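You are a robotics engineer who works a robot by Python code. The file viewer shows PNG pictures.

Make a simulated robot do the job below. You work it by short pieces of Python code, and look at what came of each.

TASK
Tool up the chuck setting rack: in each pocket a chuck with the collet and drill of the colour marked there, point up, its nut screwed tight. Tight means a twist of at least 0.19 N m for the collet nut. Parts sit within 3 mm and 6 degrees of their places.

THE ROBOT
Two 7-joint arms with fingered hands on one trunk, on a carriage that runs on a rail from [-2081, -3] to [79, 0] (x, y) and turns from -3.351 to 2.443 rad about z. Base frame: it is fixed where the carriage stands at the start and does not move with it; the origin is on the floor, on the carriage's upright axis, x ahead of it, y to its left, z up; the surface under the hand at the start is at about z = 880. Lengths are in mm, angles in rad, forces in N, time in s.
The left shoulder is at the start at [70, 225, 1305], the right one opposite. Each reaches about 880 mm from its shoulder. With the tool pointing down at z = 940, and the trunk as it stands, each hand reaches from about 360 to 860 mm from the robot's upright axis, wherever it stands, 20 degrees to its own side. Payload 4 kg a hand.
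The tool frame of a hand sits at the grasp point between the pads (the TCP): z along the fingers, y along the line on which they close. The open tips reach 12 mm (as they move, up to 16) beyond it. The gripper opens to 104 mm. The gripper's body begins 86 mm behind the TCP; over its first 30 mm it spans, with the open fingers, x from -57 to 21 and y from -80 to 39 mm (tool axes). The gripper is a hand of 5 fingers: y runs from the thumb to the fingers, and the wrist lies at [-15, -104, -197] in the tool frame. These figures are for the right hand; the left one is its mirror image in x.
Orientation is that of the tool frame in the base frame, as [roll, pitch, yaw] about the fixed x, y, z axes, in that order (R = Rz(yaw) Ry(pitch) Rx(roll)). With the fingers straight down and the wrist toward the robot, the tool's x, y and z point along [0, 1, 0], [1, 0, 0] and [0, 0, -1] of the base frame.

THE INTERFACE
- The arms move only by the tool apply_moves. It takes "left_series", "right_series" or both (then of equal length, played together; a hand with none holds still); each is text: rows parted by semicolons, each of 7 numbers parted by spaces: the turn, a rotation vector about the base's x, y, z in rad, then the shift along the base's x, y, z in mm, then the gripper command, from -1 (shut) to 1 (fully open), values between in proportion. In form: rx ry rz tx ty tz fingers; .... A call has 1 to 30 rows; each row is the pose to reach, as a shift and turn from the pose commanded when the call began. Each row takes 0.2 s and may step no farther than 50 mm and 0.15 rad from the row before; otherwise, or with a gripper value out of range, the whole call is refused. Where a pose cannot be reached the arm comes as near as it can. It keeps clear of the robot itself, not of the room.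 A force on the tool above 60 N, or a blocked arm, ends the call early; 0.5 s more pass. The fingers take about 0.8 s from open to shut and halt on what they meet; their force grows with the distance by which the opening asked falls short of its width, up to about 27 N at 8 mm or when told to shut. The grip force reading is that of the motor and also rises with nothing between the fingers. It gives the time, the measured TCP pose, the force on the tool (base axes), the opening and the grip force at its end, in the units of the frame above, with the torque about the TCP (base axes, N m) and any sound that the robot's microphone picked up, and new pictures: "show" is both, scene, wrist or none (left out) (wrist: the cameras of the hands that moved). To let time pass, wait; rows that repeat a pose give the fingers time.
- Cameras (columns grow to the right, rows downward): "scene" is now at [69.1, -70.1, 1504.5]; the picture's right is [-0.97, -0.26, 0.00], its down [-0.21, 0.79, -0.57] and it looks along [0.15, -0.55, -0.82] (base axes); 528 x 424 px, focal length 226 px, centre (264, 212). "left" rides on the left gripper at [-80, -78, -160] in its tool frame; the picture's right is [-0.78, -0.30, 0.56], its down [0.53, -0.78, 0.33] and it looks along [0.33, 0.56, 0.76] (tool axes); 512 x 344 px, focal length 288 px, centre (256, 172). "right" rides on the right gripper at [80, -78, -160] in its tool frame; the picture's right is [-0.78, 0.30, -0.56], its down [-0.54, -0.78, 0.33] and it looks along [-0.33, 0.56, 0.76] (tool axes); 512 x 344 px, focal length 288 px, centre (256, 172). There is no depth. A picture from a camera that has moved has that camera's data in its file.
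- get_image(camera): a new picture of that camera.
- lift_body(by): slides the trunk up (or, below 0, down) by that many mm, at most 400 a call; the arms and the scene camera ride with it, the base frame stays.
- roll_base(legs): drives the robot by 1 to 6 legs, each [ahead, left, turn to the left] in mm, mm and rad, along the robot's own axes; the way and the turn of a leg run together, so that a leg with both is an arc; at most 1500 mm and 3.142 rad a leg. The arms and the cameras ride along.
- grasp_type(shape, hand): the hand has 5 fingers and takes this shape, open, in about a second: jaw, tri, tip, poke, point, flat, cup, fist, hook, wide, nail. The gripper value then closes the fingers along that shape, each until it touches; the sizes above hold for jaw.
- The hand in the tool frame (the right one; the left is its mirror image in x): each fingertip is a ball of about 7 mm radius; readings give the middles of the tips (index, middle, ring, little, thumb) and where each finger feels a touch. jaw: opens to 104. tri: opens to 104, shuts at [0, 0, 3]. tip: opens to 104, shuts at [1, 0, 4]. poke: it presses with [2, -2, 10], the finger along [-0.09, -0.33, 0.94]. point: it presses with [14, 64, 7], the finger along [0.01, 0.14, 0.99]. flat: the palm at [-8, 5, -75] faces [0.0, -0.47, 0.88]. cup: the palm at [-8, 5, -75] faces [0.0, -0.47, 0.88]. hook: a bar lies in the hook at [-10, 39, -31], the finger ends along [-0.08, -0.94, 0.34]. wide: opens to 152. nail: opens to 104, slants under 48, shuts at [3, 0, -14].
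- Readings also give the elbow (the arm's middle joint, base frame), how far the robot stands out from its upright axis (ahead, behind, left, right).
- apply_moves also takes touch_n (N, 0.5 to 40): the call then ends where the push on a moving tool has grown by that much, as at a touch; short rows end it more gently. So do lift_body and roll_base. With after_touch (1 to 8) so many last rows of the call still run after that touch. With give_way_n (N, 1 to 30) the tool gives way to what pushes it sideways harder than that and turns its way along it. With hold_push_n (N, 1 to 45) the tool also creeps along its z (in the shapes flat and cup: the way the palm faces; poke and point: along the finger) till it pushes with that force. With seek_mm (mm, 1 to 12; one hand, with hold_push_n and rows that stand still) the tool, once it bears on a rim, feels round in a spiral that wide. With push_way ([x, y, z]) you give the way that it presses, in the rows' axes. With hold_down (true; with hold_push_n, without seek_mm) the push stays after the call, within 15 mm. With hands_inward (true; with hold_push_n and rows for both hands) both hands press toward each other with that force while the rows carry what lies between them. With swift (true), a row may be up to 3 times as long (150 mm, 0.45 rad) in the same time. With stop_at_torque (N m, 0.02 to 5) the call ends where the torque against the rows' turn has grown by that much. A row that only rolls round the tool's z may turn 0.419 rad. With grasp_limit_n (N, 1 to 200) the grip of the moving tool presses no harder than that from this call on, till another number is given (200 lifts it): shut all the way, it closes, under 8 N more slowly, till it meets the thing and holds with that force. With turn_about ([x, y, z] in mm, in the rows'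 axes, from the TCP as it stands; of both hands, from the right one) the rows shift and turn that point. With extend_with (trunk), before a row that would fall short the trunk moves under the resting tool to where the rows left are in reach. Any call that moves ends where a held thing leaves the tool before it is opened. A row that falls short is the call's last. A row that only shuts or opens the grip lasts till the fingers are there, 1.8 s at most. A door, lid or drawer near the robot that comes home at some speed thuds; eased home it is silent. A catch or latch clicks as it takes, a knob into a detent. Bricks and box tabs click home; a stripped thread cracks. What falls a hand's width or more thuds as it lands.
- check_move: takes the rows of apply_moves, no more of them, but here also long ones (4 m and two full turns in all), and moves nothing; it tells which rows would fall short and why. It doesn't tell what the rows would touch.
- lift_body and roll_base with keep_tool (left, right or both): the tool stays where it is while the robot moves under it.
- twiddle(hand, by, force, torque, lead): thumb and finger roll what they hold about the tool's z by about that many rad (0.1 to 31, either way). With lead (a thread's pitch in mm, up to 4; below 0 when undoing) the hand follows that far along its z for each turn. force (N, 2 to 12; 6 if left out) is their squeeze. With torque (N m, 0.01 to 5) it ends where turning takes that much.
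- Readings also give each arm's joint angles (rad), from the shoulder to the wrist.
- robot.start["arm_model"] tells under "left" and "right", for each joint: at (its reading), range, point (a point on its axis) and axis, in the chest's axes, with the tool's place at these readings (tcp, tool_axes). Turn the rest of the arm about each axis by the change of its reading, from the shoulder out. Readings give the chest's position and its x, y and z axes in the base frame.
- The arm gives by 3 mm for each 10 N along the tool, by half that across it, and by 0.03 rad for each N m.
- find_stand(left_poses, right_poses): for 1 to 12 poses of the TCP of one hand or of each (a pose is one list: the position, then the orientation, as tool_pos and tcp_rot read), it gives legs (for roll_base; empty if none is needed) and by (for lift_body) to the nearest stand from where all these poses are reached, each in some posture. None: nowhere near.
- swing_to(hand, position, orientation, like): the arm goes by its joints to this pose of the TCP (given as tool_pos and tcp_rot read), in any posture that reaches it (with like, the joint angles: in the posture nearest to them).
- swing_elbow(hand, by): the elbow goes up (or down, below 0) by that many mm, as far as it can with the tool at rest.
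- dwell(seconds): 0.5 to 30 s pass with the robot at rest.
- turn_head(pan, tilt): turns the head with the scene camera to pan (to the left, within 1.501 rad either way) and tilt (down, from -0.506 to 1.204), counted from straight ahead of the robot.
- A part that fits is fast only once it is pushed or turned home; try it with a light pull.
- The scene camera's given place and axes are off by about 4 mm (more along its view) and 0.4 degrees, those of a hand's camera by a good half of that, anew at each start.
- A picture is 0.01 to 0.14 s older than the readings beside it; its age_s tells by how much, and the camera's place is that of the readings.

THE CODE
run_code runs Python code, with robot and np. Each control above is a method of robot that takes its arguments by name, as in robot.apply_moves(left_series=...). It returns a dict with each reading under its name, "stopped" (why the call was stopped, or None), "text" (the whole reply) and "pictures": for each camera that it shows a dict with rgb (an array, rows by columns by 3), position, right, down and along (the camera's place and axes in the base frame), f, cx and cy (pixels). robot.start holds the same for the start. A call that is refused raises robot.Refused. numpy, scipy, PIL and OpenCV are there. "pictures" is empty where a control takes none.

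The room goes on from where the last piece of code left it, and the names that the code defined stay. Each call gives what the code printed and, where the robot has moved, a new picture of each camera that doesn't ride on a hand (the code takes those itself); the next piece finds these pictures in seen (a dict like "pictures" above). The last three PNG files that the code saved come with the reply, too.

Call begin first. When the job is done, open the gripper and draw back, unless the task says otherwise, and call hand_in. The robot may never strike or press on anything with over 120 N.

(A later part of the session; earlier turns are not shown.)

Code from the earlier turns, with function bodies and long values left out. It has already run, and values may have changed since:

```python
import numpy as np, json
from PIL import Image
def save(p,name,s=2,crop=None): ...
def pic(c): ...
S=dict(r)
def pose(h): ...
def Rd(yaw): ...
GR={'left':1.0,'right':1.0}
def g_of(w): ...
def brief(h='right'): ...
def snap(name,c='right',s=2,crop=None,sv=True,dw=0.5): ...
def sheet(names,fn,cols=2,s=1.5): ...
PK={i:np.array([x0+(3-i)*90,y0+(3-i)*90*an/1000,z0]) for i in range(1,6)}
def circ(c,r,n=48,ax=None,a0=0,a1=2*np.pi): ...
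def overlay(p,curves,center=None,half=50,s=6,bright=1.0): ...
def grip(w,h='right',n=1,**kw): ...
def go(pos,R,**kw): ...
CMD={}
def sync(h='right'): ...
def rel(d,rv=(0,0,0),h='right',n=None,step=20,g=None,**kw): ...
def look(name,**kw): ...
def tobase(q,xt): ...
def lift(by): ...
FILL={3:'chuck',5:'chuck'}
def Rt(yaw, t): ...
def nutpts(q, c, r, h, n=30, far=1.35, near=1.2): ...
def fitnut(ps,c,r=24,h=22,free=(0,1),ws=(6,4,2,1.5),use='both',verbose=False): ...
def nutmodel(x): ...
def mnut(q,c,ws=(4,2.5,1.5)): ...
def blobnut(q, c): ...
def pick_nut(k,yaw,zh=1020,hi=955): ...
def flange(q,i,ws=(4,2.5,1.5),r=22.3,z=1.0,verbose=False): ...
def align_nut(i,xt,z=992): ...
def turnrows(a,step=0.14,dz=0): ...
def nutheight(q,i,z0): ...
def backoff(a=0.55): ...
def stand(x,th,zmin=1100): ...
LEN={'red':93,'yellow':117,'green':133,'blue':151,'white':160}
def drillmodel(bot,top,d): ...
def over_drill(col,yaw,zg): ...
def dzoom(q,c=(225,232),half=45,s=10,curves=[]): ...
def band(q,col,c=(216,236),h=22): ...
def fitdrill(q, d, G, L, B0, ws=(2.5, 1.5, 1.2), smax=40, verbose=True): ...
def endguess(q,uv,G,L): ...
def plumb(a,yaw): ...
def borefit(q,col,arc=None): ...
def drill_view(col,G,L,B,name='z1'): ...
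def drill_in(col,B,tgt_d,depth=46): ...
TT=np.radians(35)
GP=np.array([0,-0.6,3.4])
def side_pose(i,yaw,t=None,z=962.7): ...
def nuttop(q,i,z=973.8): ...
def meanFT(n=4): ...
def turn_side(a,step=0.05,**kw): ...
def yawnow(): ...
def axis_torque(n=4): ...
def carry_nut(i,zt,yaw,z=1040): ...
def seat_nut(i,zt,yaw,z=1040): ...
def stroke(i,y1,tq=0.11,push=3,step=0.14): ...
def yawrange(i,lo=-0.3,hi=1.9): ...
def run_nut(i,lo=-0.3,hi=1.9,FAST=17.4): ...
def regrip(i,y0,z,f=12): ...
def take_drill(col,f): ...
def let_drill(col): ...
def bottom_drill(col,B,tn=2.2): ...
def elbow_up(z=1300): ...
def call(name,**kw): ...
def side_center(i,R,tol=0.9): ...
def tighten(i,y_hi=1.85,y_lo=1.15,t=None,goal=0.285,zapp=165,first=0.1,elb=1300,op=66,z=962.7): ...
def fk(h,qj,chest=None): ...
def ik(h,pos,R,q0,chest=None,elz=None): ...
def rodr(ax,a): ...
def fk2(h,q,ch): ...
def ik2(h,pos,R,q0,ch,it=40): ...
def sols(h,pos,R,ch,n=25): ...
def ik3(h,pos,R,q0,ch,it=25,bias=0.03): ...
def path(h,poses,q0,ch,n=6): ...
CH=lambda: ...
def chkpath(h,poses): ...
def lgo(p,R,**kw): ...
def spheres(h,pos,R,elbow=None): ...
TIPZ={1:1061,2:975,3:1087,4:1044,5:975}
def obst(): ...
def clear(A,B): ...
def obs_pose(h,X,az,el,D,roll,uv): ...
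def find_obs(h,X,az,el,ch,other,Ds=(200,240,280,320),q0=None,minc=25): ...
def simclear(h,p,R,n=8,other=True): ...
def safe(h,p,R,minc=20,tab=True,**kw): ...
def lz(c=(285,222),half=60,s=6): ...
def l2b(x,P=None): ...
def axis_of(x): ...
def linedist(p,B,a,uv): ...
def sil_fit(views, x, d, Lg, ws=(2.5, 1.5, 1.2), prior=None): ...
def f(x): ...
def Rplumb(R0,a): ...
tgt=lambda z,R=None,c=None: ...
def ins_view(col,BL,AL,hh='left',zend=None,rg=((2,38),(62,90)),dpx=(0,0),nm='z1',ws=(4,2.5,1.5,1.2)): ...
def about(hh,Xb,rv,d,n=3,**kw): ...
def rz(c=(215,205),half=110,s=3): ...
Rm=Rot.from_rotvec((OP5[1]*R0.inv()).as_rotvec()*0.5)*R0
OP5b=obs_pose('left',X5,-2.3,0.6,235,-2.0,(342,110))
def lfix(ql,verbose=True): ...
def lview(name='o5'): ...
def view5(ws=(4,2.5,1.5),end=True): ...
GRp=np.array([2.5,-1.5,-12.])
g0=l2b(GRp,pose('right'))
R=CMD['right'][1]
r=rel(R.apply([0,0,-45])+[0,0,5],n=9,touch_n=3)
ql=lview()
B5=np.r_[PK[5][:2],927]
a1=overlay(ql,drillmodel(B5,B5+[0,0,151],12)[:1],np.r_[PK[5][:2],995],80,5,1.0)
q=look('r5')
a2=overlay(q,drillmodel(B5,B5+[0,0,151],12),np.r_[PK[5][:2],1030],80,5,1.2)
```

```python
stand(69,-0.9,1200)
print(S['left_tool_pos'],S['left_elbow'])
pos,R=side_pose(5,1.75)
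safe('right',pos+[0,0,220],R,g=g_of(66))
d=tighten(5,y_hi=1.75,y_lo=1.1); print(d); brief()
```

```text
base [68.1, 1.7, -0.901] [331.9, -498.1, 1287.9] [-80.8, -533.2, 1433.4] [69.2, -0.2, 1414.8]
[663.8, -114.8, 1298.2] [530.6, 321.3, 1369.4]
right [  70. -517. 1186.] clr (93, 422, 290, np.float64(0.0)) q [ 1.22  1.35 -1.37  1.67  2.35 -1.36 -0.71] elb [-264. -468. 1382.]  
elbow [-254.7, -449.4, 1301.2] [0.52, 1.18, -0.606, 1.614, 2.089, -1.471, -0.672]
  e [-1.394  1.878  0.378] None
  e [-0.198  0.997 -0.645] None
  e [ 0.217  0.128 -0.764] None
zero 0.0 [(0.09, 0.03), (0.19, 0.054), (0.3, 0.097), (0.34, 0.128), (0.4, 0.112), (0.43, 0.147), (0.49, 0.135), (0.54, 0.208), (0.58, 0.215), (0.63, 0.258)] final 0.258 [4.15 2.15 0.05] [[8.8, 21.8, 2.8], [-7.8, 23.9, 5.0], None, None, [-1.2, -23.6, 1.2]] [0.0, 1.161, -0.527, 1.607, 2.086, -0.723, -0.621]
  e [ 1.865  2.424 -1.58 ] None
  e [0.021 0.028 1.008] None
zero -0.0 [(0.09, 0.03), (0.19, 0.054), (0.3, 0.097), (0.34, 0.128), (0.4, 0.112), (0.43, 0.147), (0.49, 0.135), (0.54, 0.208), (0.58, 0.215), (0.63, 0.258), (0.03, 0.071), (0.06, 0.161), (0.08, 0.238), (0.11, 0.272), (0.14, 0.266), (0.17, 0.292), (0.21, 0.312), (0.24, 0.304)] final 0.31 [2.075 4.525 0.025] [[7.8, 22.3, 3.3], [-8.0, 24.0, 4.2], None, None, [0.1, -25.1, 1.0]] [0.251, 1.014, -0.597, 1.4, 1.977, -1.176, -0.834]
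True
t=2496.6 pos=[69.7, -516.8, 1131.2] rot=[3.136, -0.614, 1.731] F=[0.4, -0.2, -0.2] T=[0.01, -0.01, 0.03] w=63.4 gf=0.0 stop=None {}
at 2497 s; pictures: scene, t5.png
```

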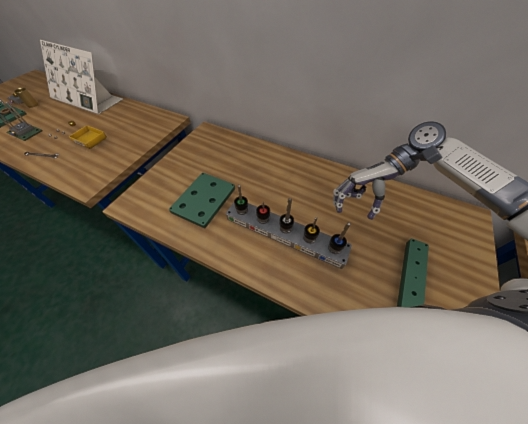

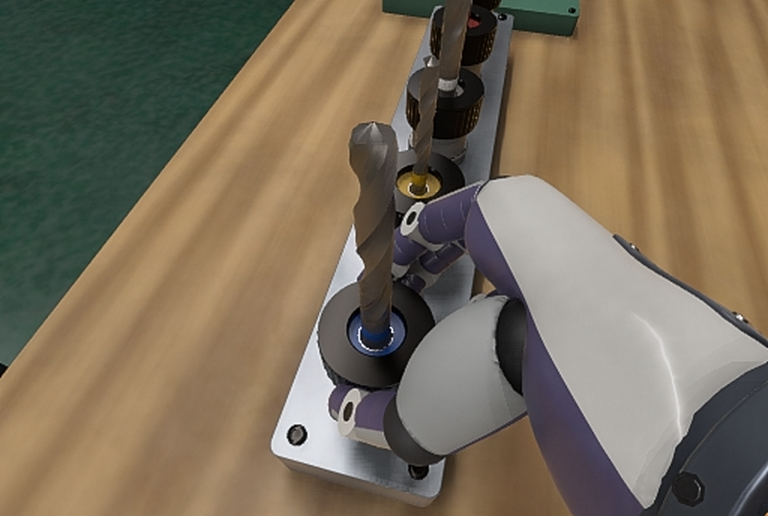

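```python
ps=[side_pose(2,y,0) for y in (0.35,0.35,0.0,-0.35)]; ps[0]=(ps[0][0]+[0,0,170],ps[0][1])
path('right',ps,S['right_joint angles'],CH(),n=3)
safe('right',[120,-530,1175],Rt(1.2,0.3))
safe('right',ps[0][0]+[0,0,20],ps[0][1]); elbow_up(1330)
print(simclear('right',*ps[1]))
r=go(ps[1][0]+[0,0,45],ps[1][1],step=8,touch_n=2.5); assert not r['stopped']
q=look('t'); print(flange(q,2),fitnut([q],PK[2]+[0,0,55.3],24.8,22.3,ws=(4,2.5,1.5))[:3]-PK[2],S['right_elbow'],S.get('right_touch'))
save(q,'t',2); ql=snap('tl',c='left',sv=False)
```

```text
[ 340. -515. 1136.] err 0.0 marg 0.24 q6min 1.7 q [ 1.09  0.53 -1.23  1.86  0.54 -1.7   1.44] elb [ -16. -504. 1281.] wr [ 290. -422. 1333.]
[ 340. -515.  966.] err 0.0 marg 0.42 q6min 1.37 q [ 0.87  0.48 -1.39  1.6   0.3  -1.37  1.54] elb [ -23. -470. 1218.] wr [ 290. -422. 1163.]
[ 339. -515.  966.] err 0.0 marg 0.39 q6min 1.46 q [ 0.82  0.36 -1.28  1.51  0.24 -1.62  1.74] elb [   8. -447. 1197.] wr [ 324. -410. 1163.]
[ 339. -515.  966.] err 0.0 marg 0.2 q6min 1.68 q [ 0.81  0.24 -1.2   1.36  0.23 -1.8   1.95] elb [  42. -427. 1188.] wr [ 361. -411. 1163.]
right [ 120. -530. 1175.] clr (44, 618, 241, np.float64(0.0)) q [ 0.41  1.41 -0.5   2.07  1.66 -0.9   0.06] elb [-302. -429. 1364.]  
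right [ 339. -514. 1157.] clr (61, 364, 261, np.float64(0.0)) q [ 0.93  0.43 -0.98  1.87  0.38 -1.84  1.26] elb [  -4. -476. 1236.]  
elbow [-15.6, -521.8, 1327.5] [1.258, 0.553, -1.386, 1.871, 0.661, -1.67, 1.55]
(-35, 363, 71, np.float64(0.0))
[ 0.254 -0.305  0.   ] [ 0.686  0.016 55.3  ] [-14.2, -497.9, 1266.9] None
at 2510 s; pictures: scene, t.png
```

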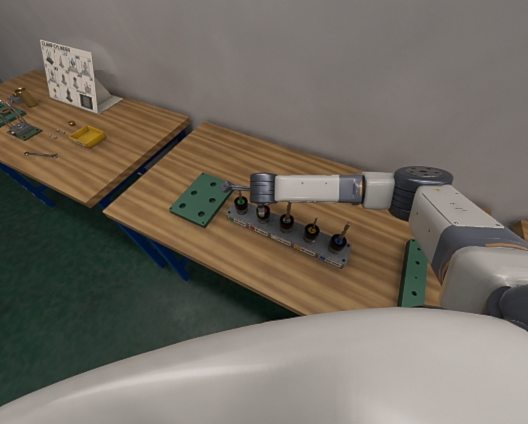

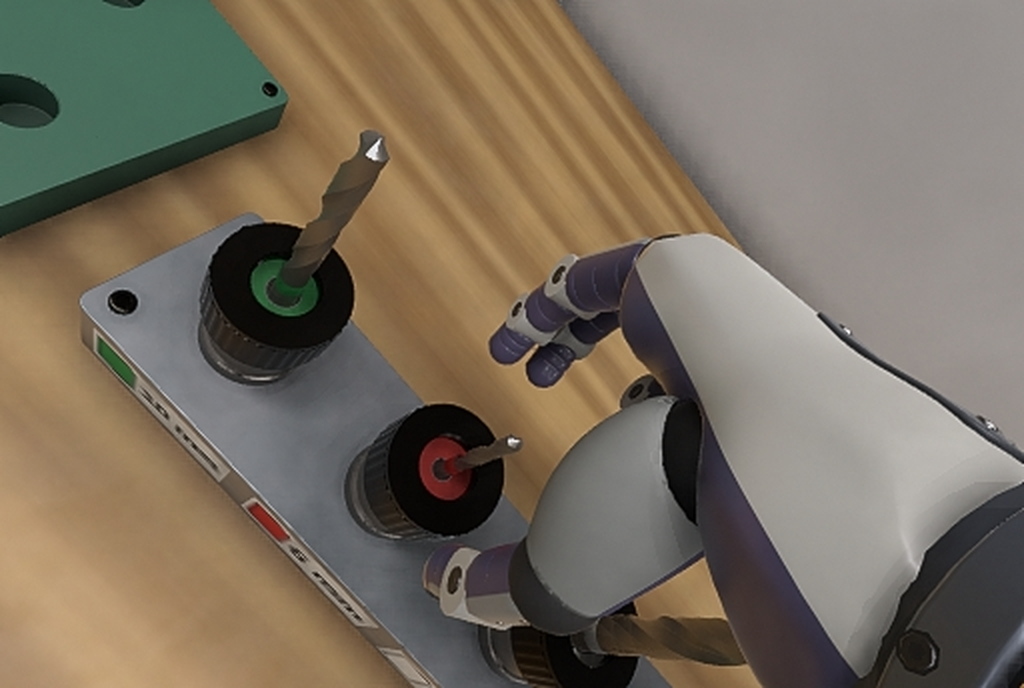

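```python
_side_center=side_center
def side_center(i,R,tol=0.9):
    for k in range(4):
        q=look('t'); n=np.r_[(PK[i]+flange(q,i))[:2],962.7]; e=n-tobase(q,GP); print('  e',e,S.get('right_touch'))
        if np.linalg.norm(e[:2])<tol and abs(e[2])<1.5 or k==3 or S.get('right_touch'): break
        assert np.linalg.norm(e)<6
        rel(e*[0.7,0.7,0.6])
    return n
try: d=tighten(2,y_hi=0.35,y_lo=-0.3,t=0,zapp=45,elb=1270)
finally: side_center_v=side_center; side_center=_side_center
print(d); brief()
```

```text
elbow [-15.4, -499.1, 1273.0] [1.072, 0.515, -1.543, 1.688, 0.457, -1.414, 1.632]
  e [ 0.49  -0.724 -0.222] None
zero 0.006 [(0.1, 0.033), (0.19, 0.033), (0.3, 0.074), (0.34, 0.079), (0.4, 0.072), (0.45, 0.156), (0.5, 0.181), (0.55, 0.219), (0.59, 0.241), (0.64, 0.279)] final 0.279 [3.    0.275 0.325] [[7.1, 23.4, 3.6], [-7.1, 22.6, 3.2], None, None, [0.1, -24.9, 2.8]] [0.949, 0.291, -1.435, 1.388, 0.428, -1.721, 2.059]
  e [0.432 0.521 0.134] None
zero 0.0 [(0.1, 0.033), (0.19, 0.033), (0.3, 0.074), (0.34, 0.079), (0.4, 0.072), (0.45, 0.156), (0.5, 0.181), (0.55, 0.219), (0.59, 0.241), (0.64, 0.279), (0.02, 0.15), (0.05, 0.233), (0.09, 0.156), (0.12, 0.07), (0.14, 0.17), (0.17, 0.275), (0.2, 0.323)] final 0.299 [ 4.425 -0.2    0.125] [[7.9, 21.3, 3.7], [-7.6, 21.3, 4.1], None, None, [-0.6, -26.9, 2.6]] [0.986, 0.421, -1.532, 1.539, 0.389, -1.477, 1.789]
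True
t=2588.7 pos=[337.7, -514.8, 1009.6] rot=[-3.138, -0.001, 0.337] F=[-1.0, 0.6, -0.2] T=[-0.02, 0.01, -0.01] w=66.7 gf=0.0 stop=None {}
at 2589 s; pictures: scene, t2.png
```

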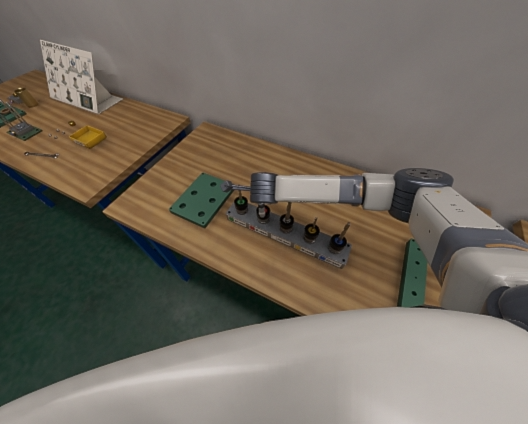

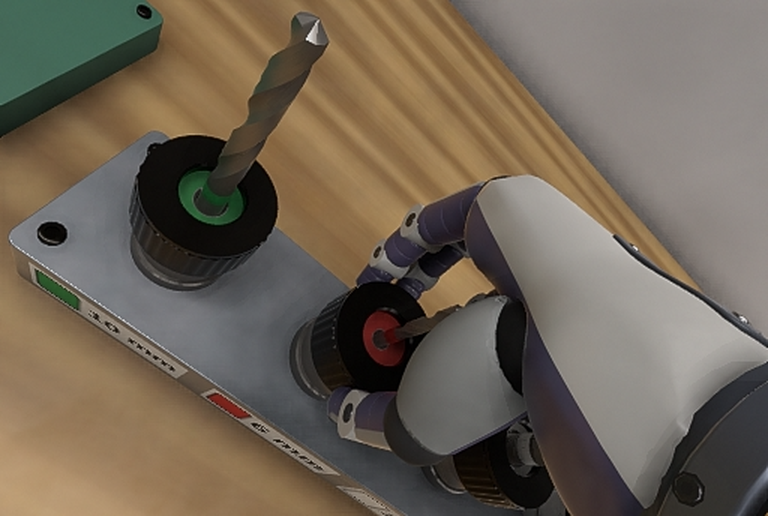

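```python
side_center=side_center_v
try: d=tighten(2,y_hi=0.3,y_lo=-0.3,t=0,zapp=45,elb=1270,first=0.03)
finally: side_center=_side_center
print(d); brief()
q=look('t'); print('flange',flange(q,2),'nut',fitnut([q],PK[2]+[0,0,55.3],24.8,22.3,ws=(4,2.5,1.5))[:3]-PK[2])
Image.fromarray(overlay(q,[circ(PK[2]+[0,0,1],22.3),circ(PK[2]+[0,0,55.3],24.8)],PK[2]+[0,0,40],55,9,1.3)).save('z1.png')
```

```text
elbow [-13.4, -494.8, 1261.5] [1.051, 0.503, -1.518, 1.679, 0.447, -1.454, 1.662]
  e [ 1.568 -0.102  0.786] None
  e [ 0.221  0.292 -0.495] None
zero -0.002 [(0.03, 0.18), (0.06, 0.236), (0.09, 0.137), (0.12, 0.157), (0.15, 0.277), (0.17, 0.302), (0.21, 0.166), (0.23, 0.296)] final 0.346 [5.675 0.55  0.6  ] [[6.7, 22.4, 3.9], [-8.3, 23.3, 3.8], None, None, [-0.1, -25.3, 2.4]] [0.972, 0.396, -1.499, 1.515, 0.396, -1.524, 1.829]
True
t=2635.6 pos=[339.6, -515.0, 1010.1] rot=[3.139, 0.005, 0.284] F=[-1.0, -0.1, -0.8] T=[-0.01, -0.02, 0.01] w=65.2 gf=0.0 stop=None {}
flange [ 0.363 -0.564  0.   ] nut [ 0.759 -0.007 55.3  ]
at 2636 s; pictures: scene, t2.png, z1.png
```

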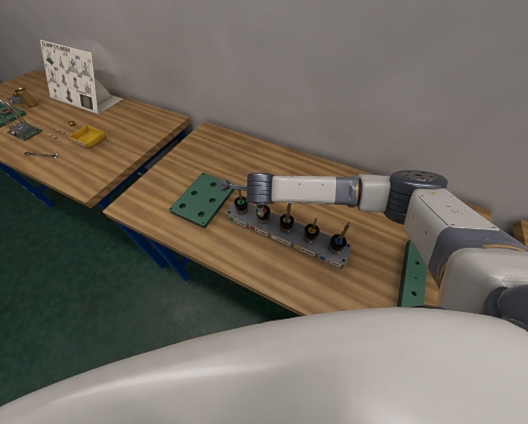

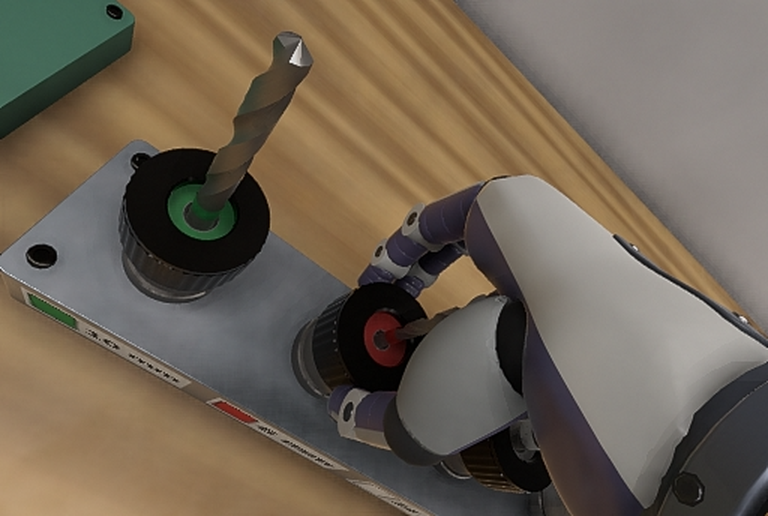

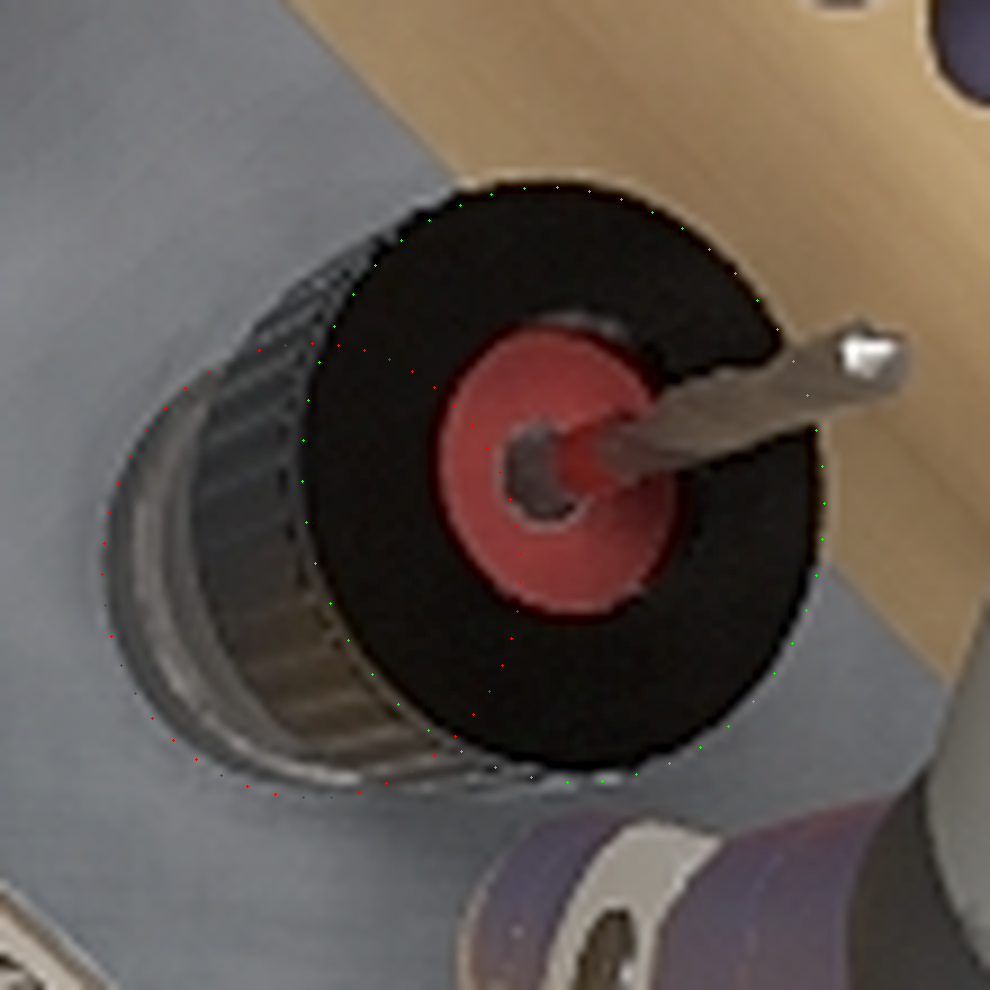

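```python
r=go([339,-514,1140],Rd(0.3),step=12,touch_n=3); assert not r['stopped']
ims=[]; cols={1:'green',2:'red',3:'white',4:'yellow',5:'blue'}
def model(i):
    B=np.r_[PK[i][:2],927.5]; return [np.linspace(B+[0,0,42],B+[0,0,LEN[cols[i]]],14),circ(PK[i]+[0,0,55.3],24.8,30),circ(PK[i]+[0,0,1],22.3,24)]
VS={}
for nm,x,ids in [('va',280,(1,2)),('vb',100,(3,4)),('vc',-50,(5,))]:
    safe('right',[x,-470,1135],Rt(0.75,0.25),step=25); q=look(nm); VS[nm]=q
    for i in ids:
        n=fitnut([q],PK[i]+[0,0,55.3],24.8,22.3,ws=(4,2.5,1.5))[:3]-PK[i]; print(i,cols[i],'nut off',n[:2].round(1),'flange off',flange(q,i)[:2].round(1))
        ims.append(overlay(q,model(i),PK[i]+[0,0,85],75,4,1.25))
sheet(ims,'z1',3,1)
save(VS['vb'],'vb',2)
```

```text
right [ 280. -469. 1136.] clr (54, 369, 240, np.float64(0.0)) q [ 1.09  0.94 -1.33  2.17  0.72 -1.14  1.32] elb [-152. -508. 1319.]  
1 green nut off [0.2 0.8] flange off [0.5 0.1]
2 red nut off [0.4 0.7] flange off [0.4 0.1]
right [  99. -469. 1134.] clr (49, 443, 240, np.float64(0.0)) q [ 0.91  1.6  -1.32  2.45  0.78 -0.73  1.17] elb [-324. -412. 1415.]  
3 white nut off [0.2 1.5] flange off [ 5.9 -0.9]
4 yellow nut off [0.5 1.3] flange off [0.4 0.6]
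right [ -49. -470. 1135.] clr (56, 582, 240, np.float64(0.0)) q [ 0.56  2.12 -1.34  2.39  1.24 -0.08  0.56] elb [-350. -318. 1556.]  
5 blue nut off [0.8 0.4] flange off [ 5.8 -0.8]
at 2649 s; pictures: scene, z1.png, vb.png
```

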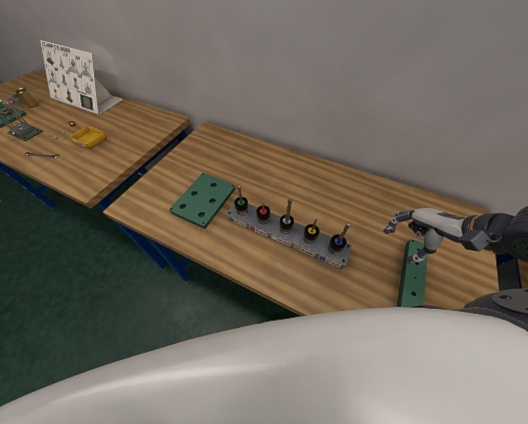

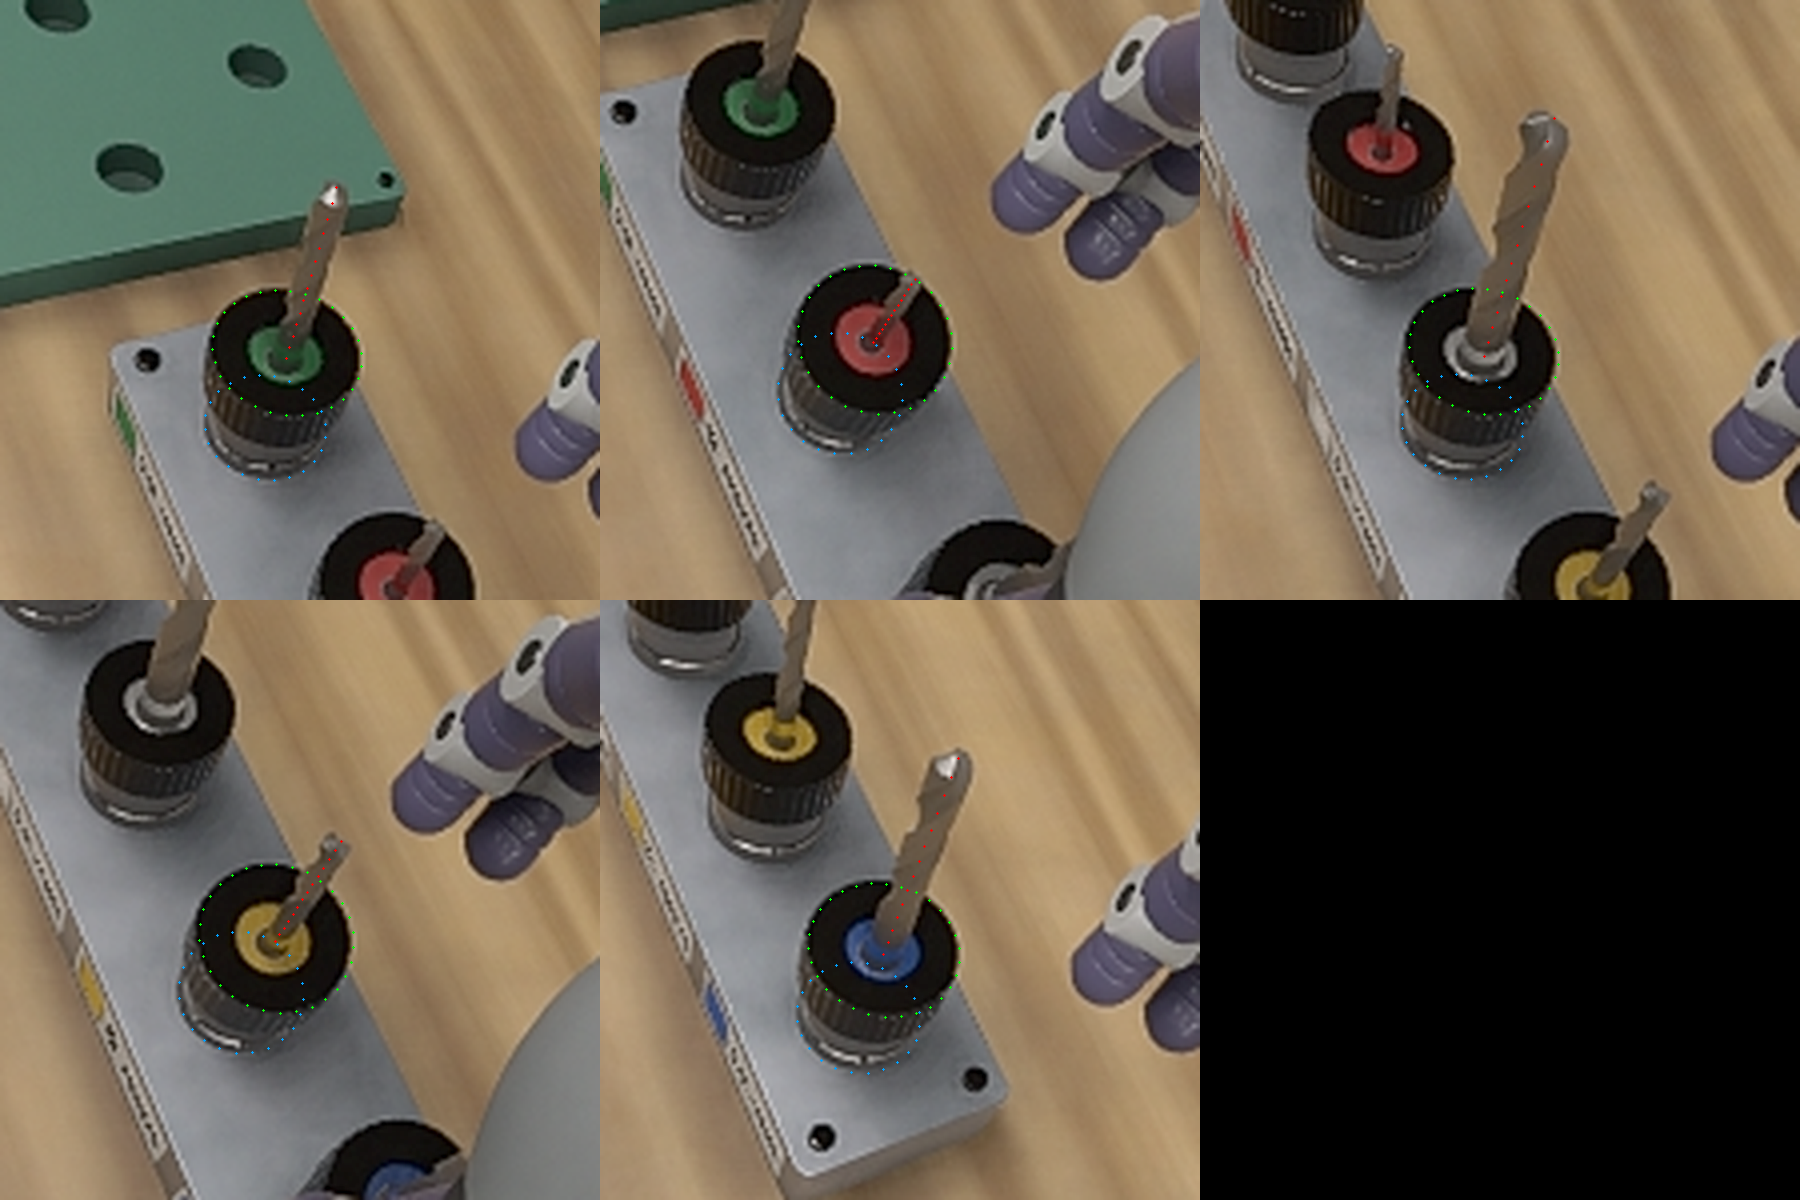

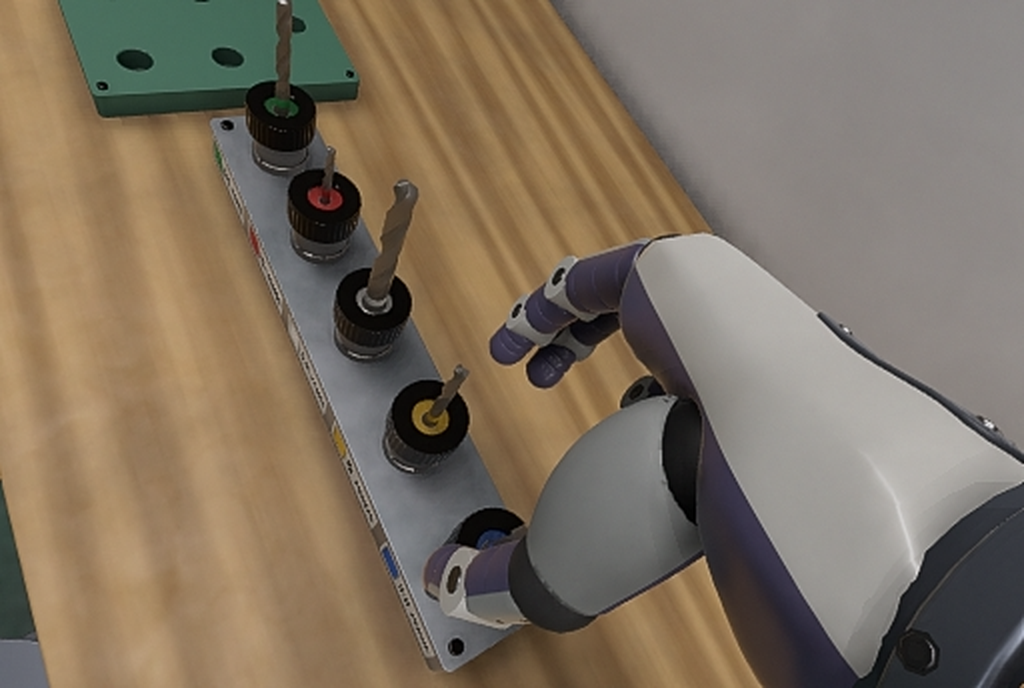

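```python
sheet([overlay(VS[nm],[circ(PK[i]+[0,0,1],22.3,40),circ(PK[i]+[0,0,55.3],24.8,40)],PK[i]+[0,0,25],34,9,1.3) for nm,i in [('va',1),('vb',3),('vc',5)]],'z1',3,1)
safe('right',[-80,-480,1230],Rt(0.9,0.25),g=1.0,step=25)
grip(104,h='left',n=3)
call('dwell',seconds=3); print(S['right_tool_pos'],S['right_grip_width'],S['left_tool_pos'],S['left_grip_width'],S.get('right_touch'),S.get('left_touch'))
sc=pic('scene'); save(sc,'sc',4,(150,150,450,320))
```

```text
right [ -81. -479. 1230.] clr (128, 698, 252, np.float64(12.4)) q [ 0.14  2.56 -1.09  2.32  0.63  0.52  1.29] elb [-241. -294. 1692.]  
[-82.2, -478.4, 1229.1] 96.4 [664.0, -116.1, 1299.7] 104.0 None None
at 2657 s; pictures: scene, z1.png, sc.png
```

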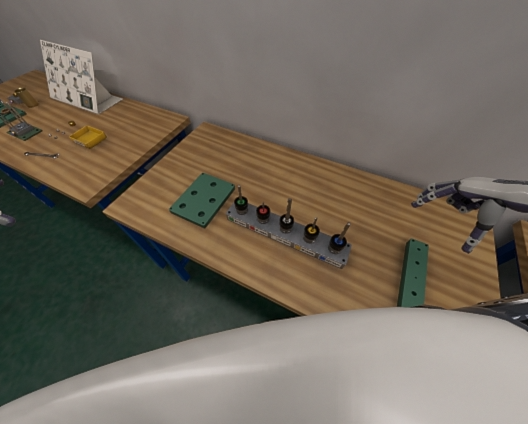

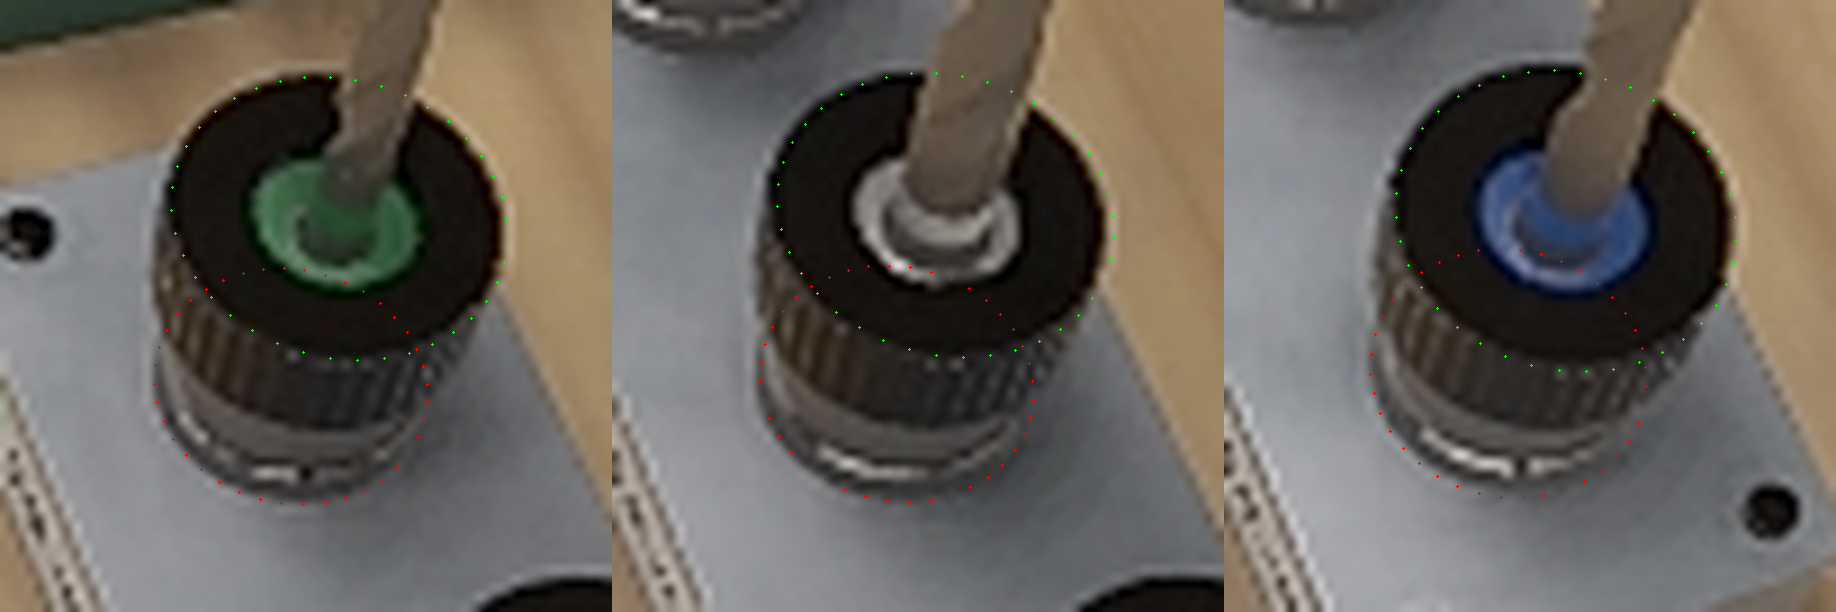

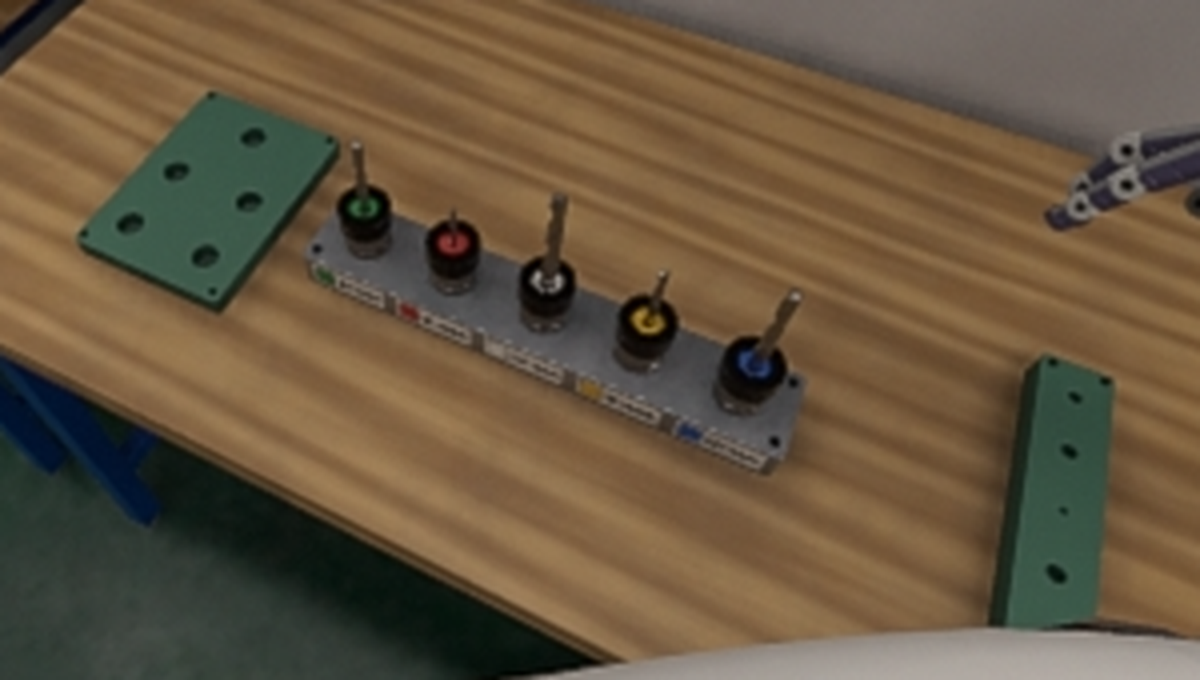

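Request:
hand_in()

```text
Handed in.
```

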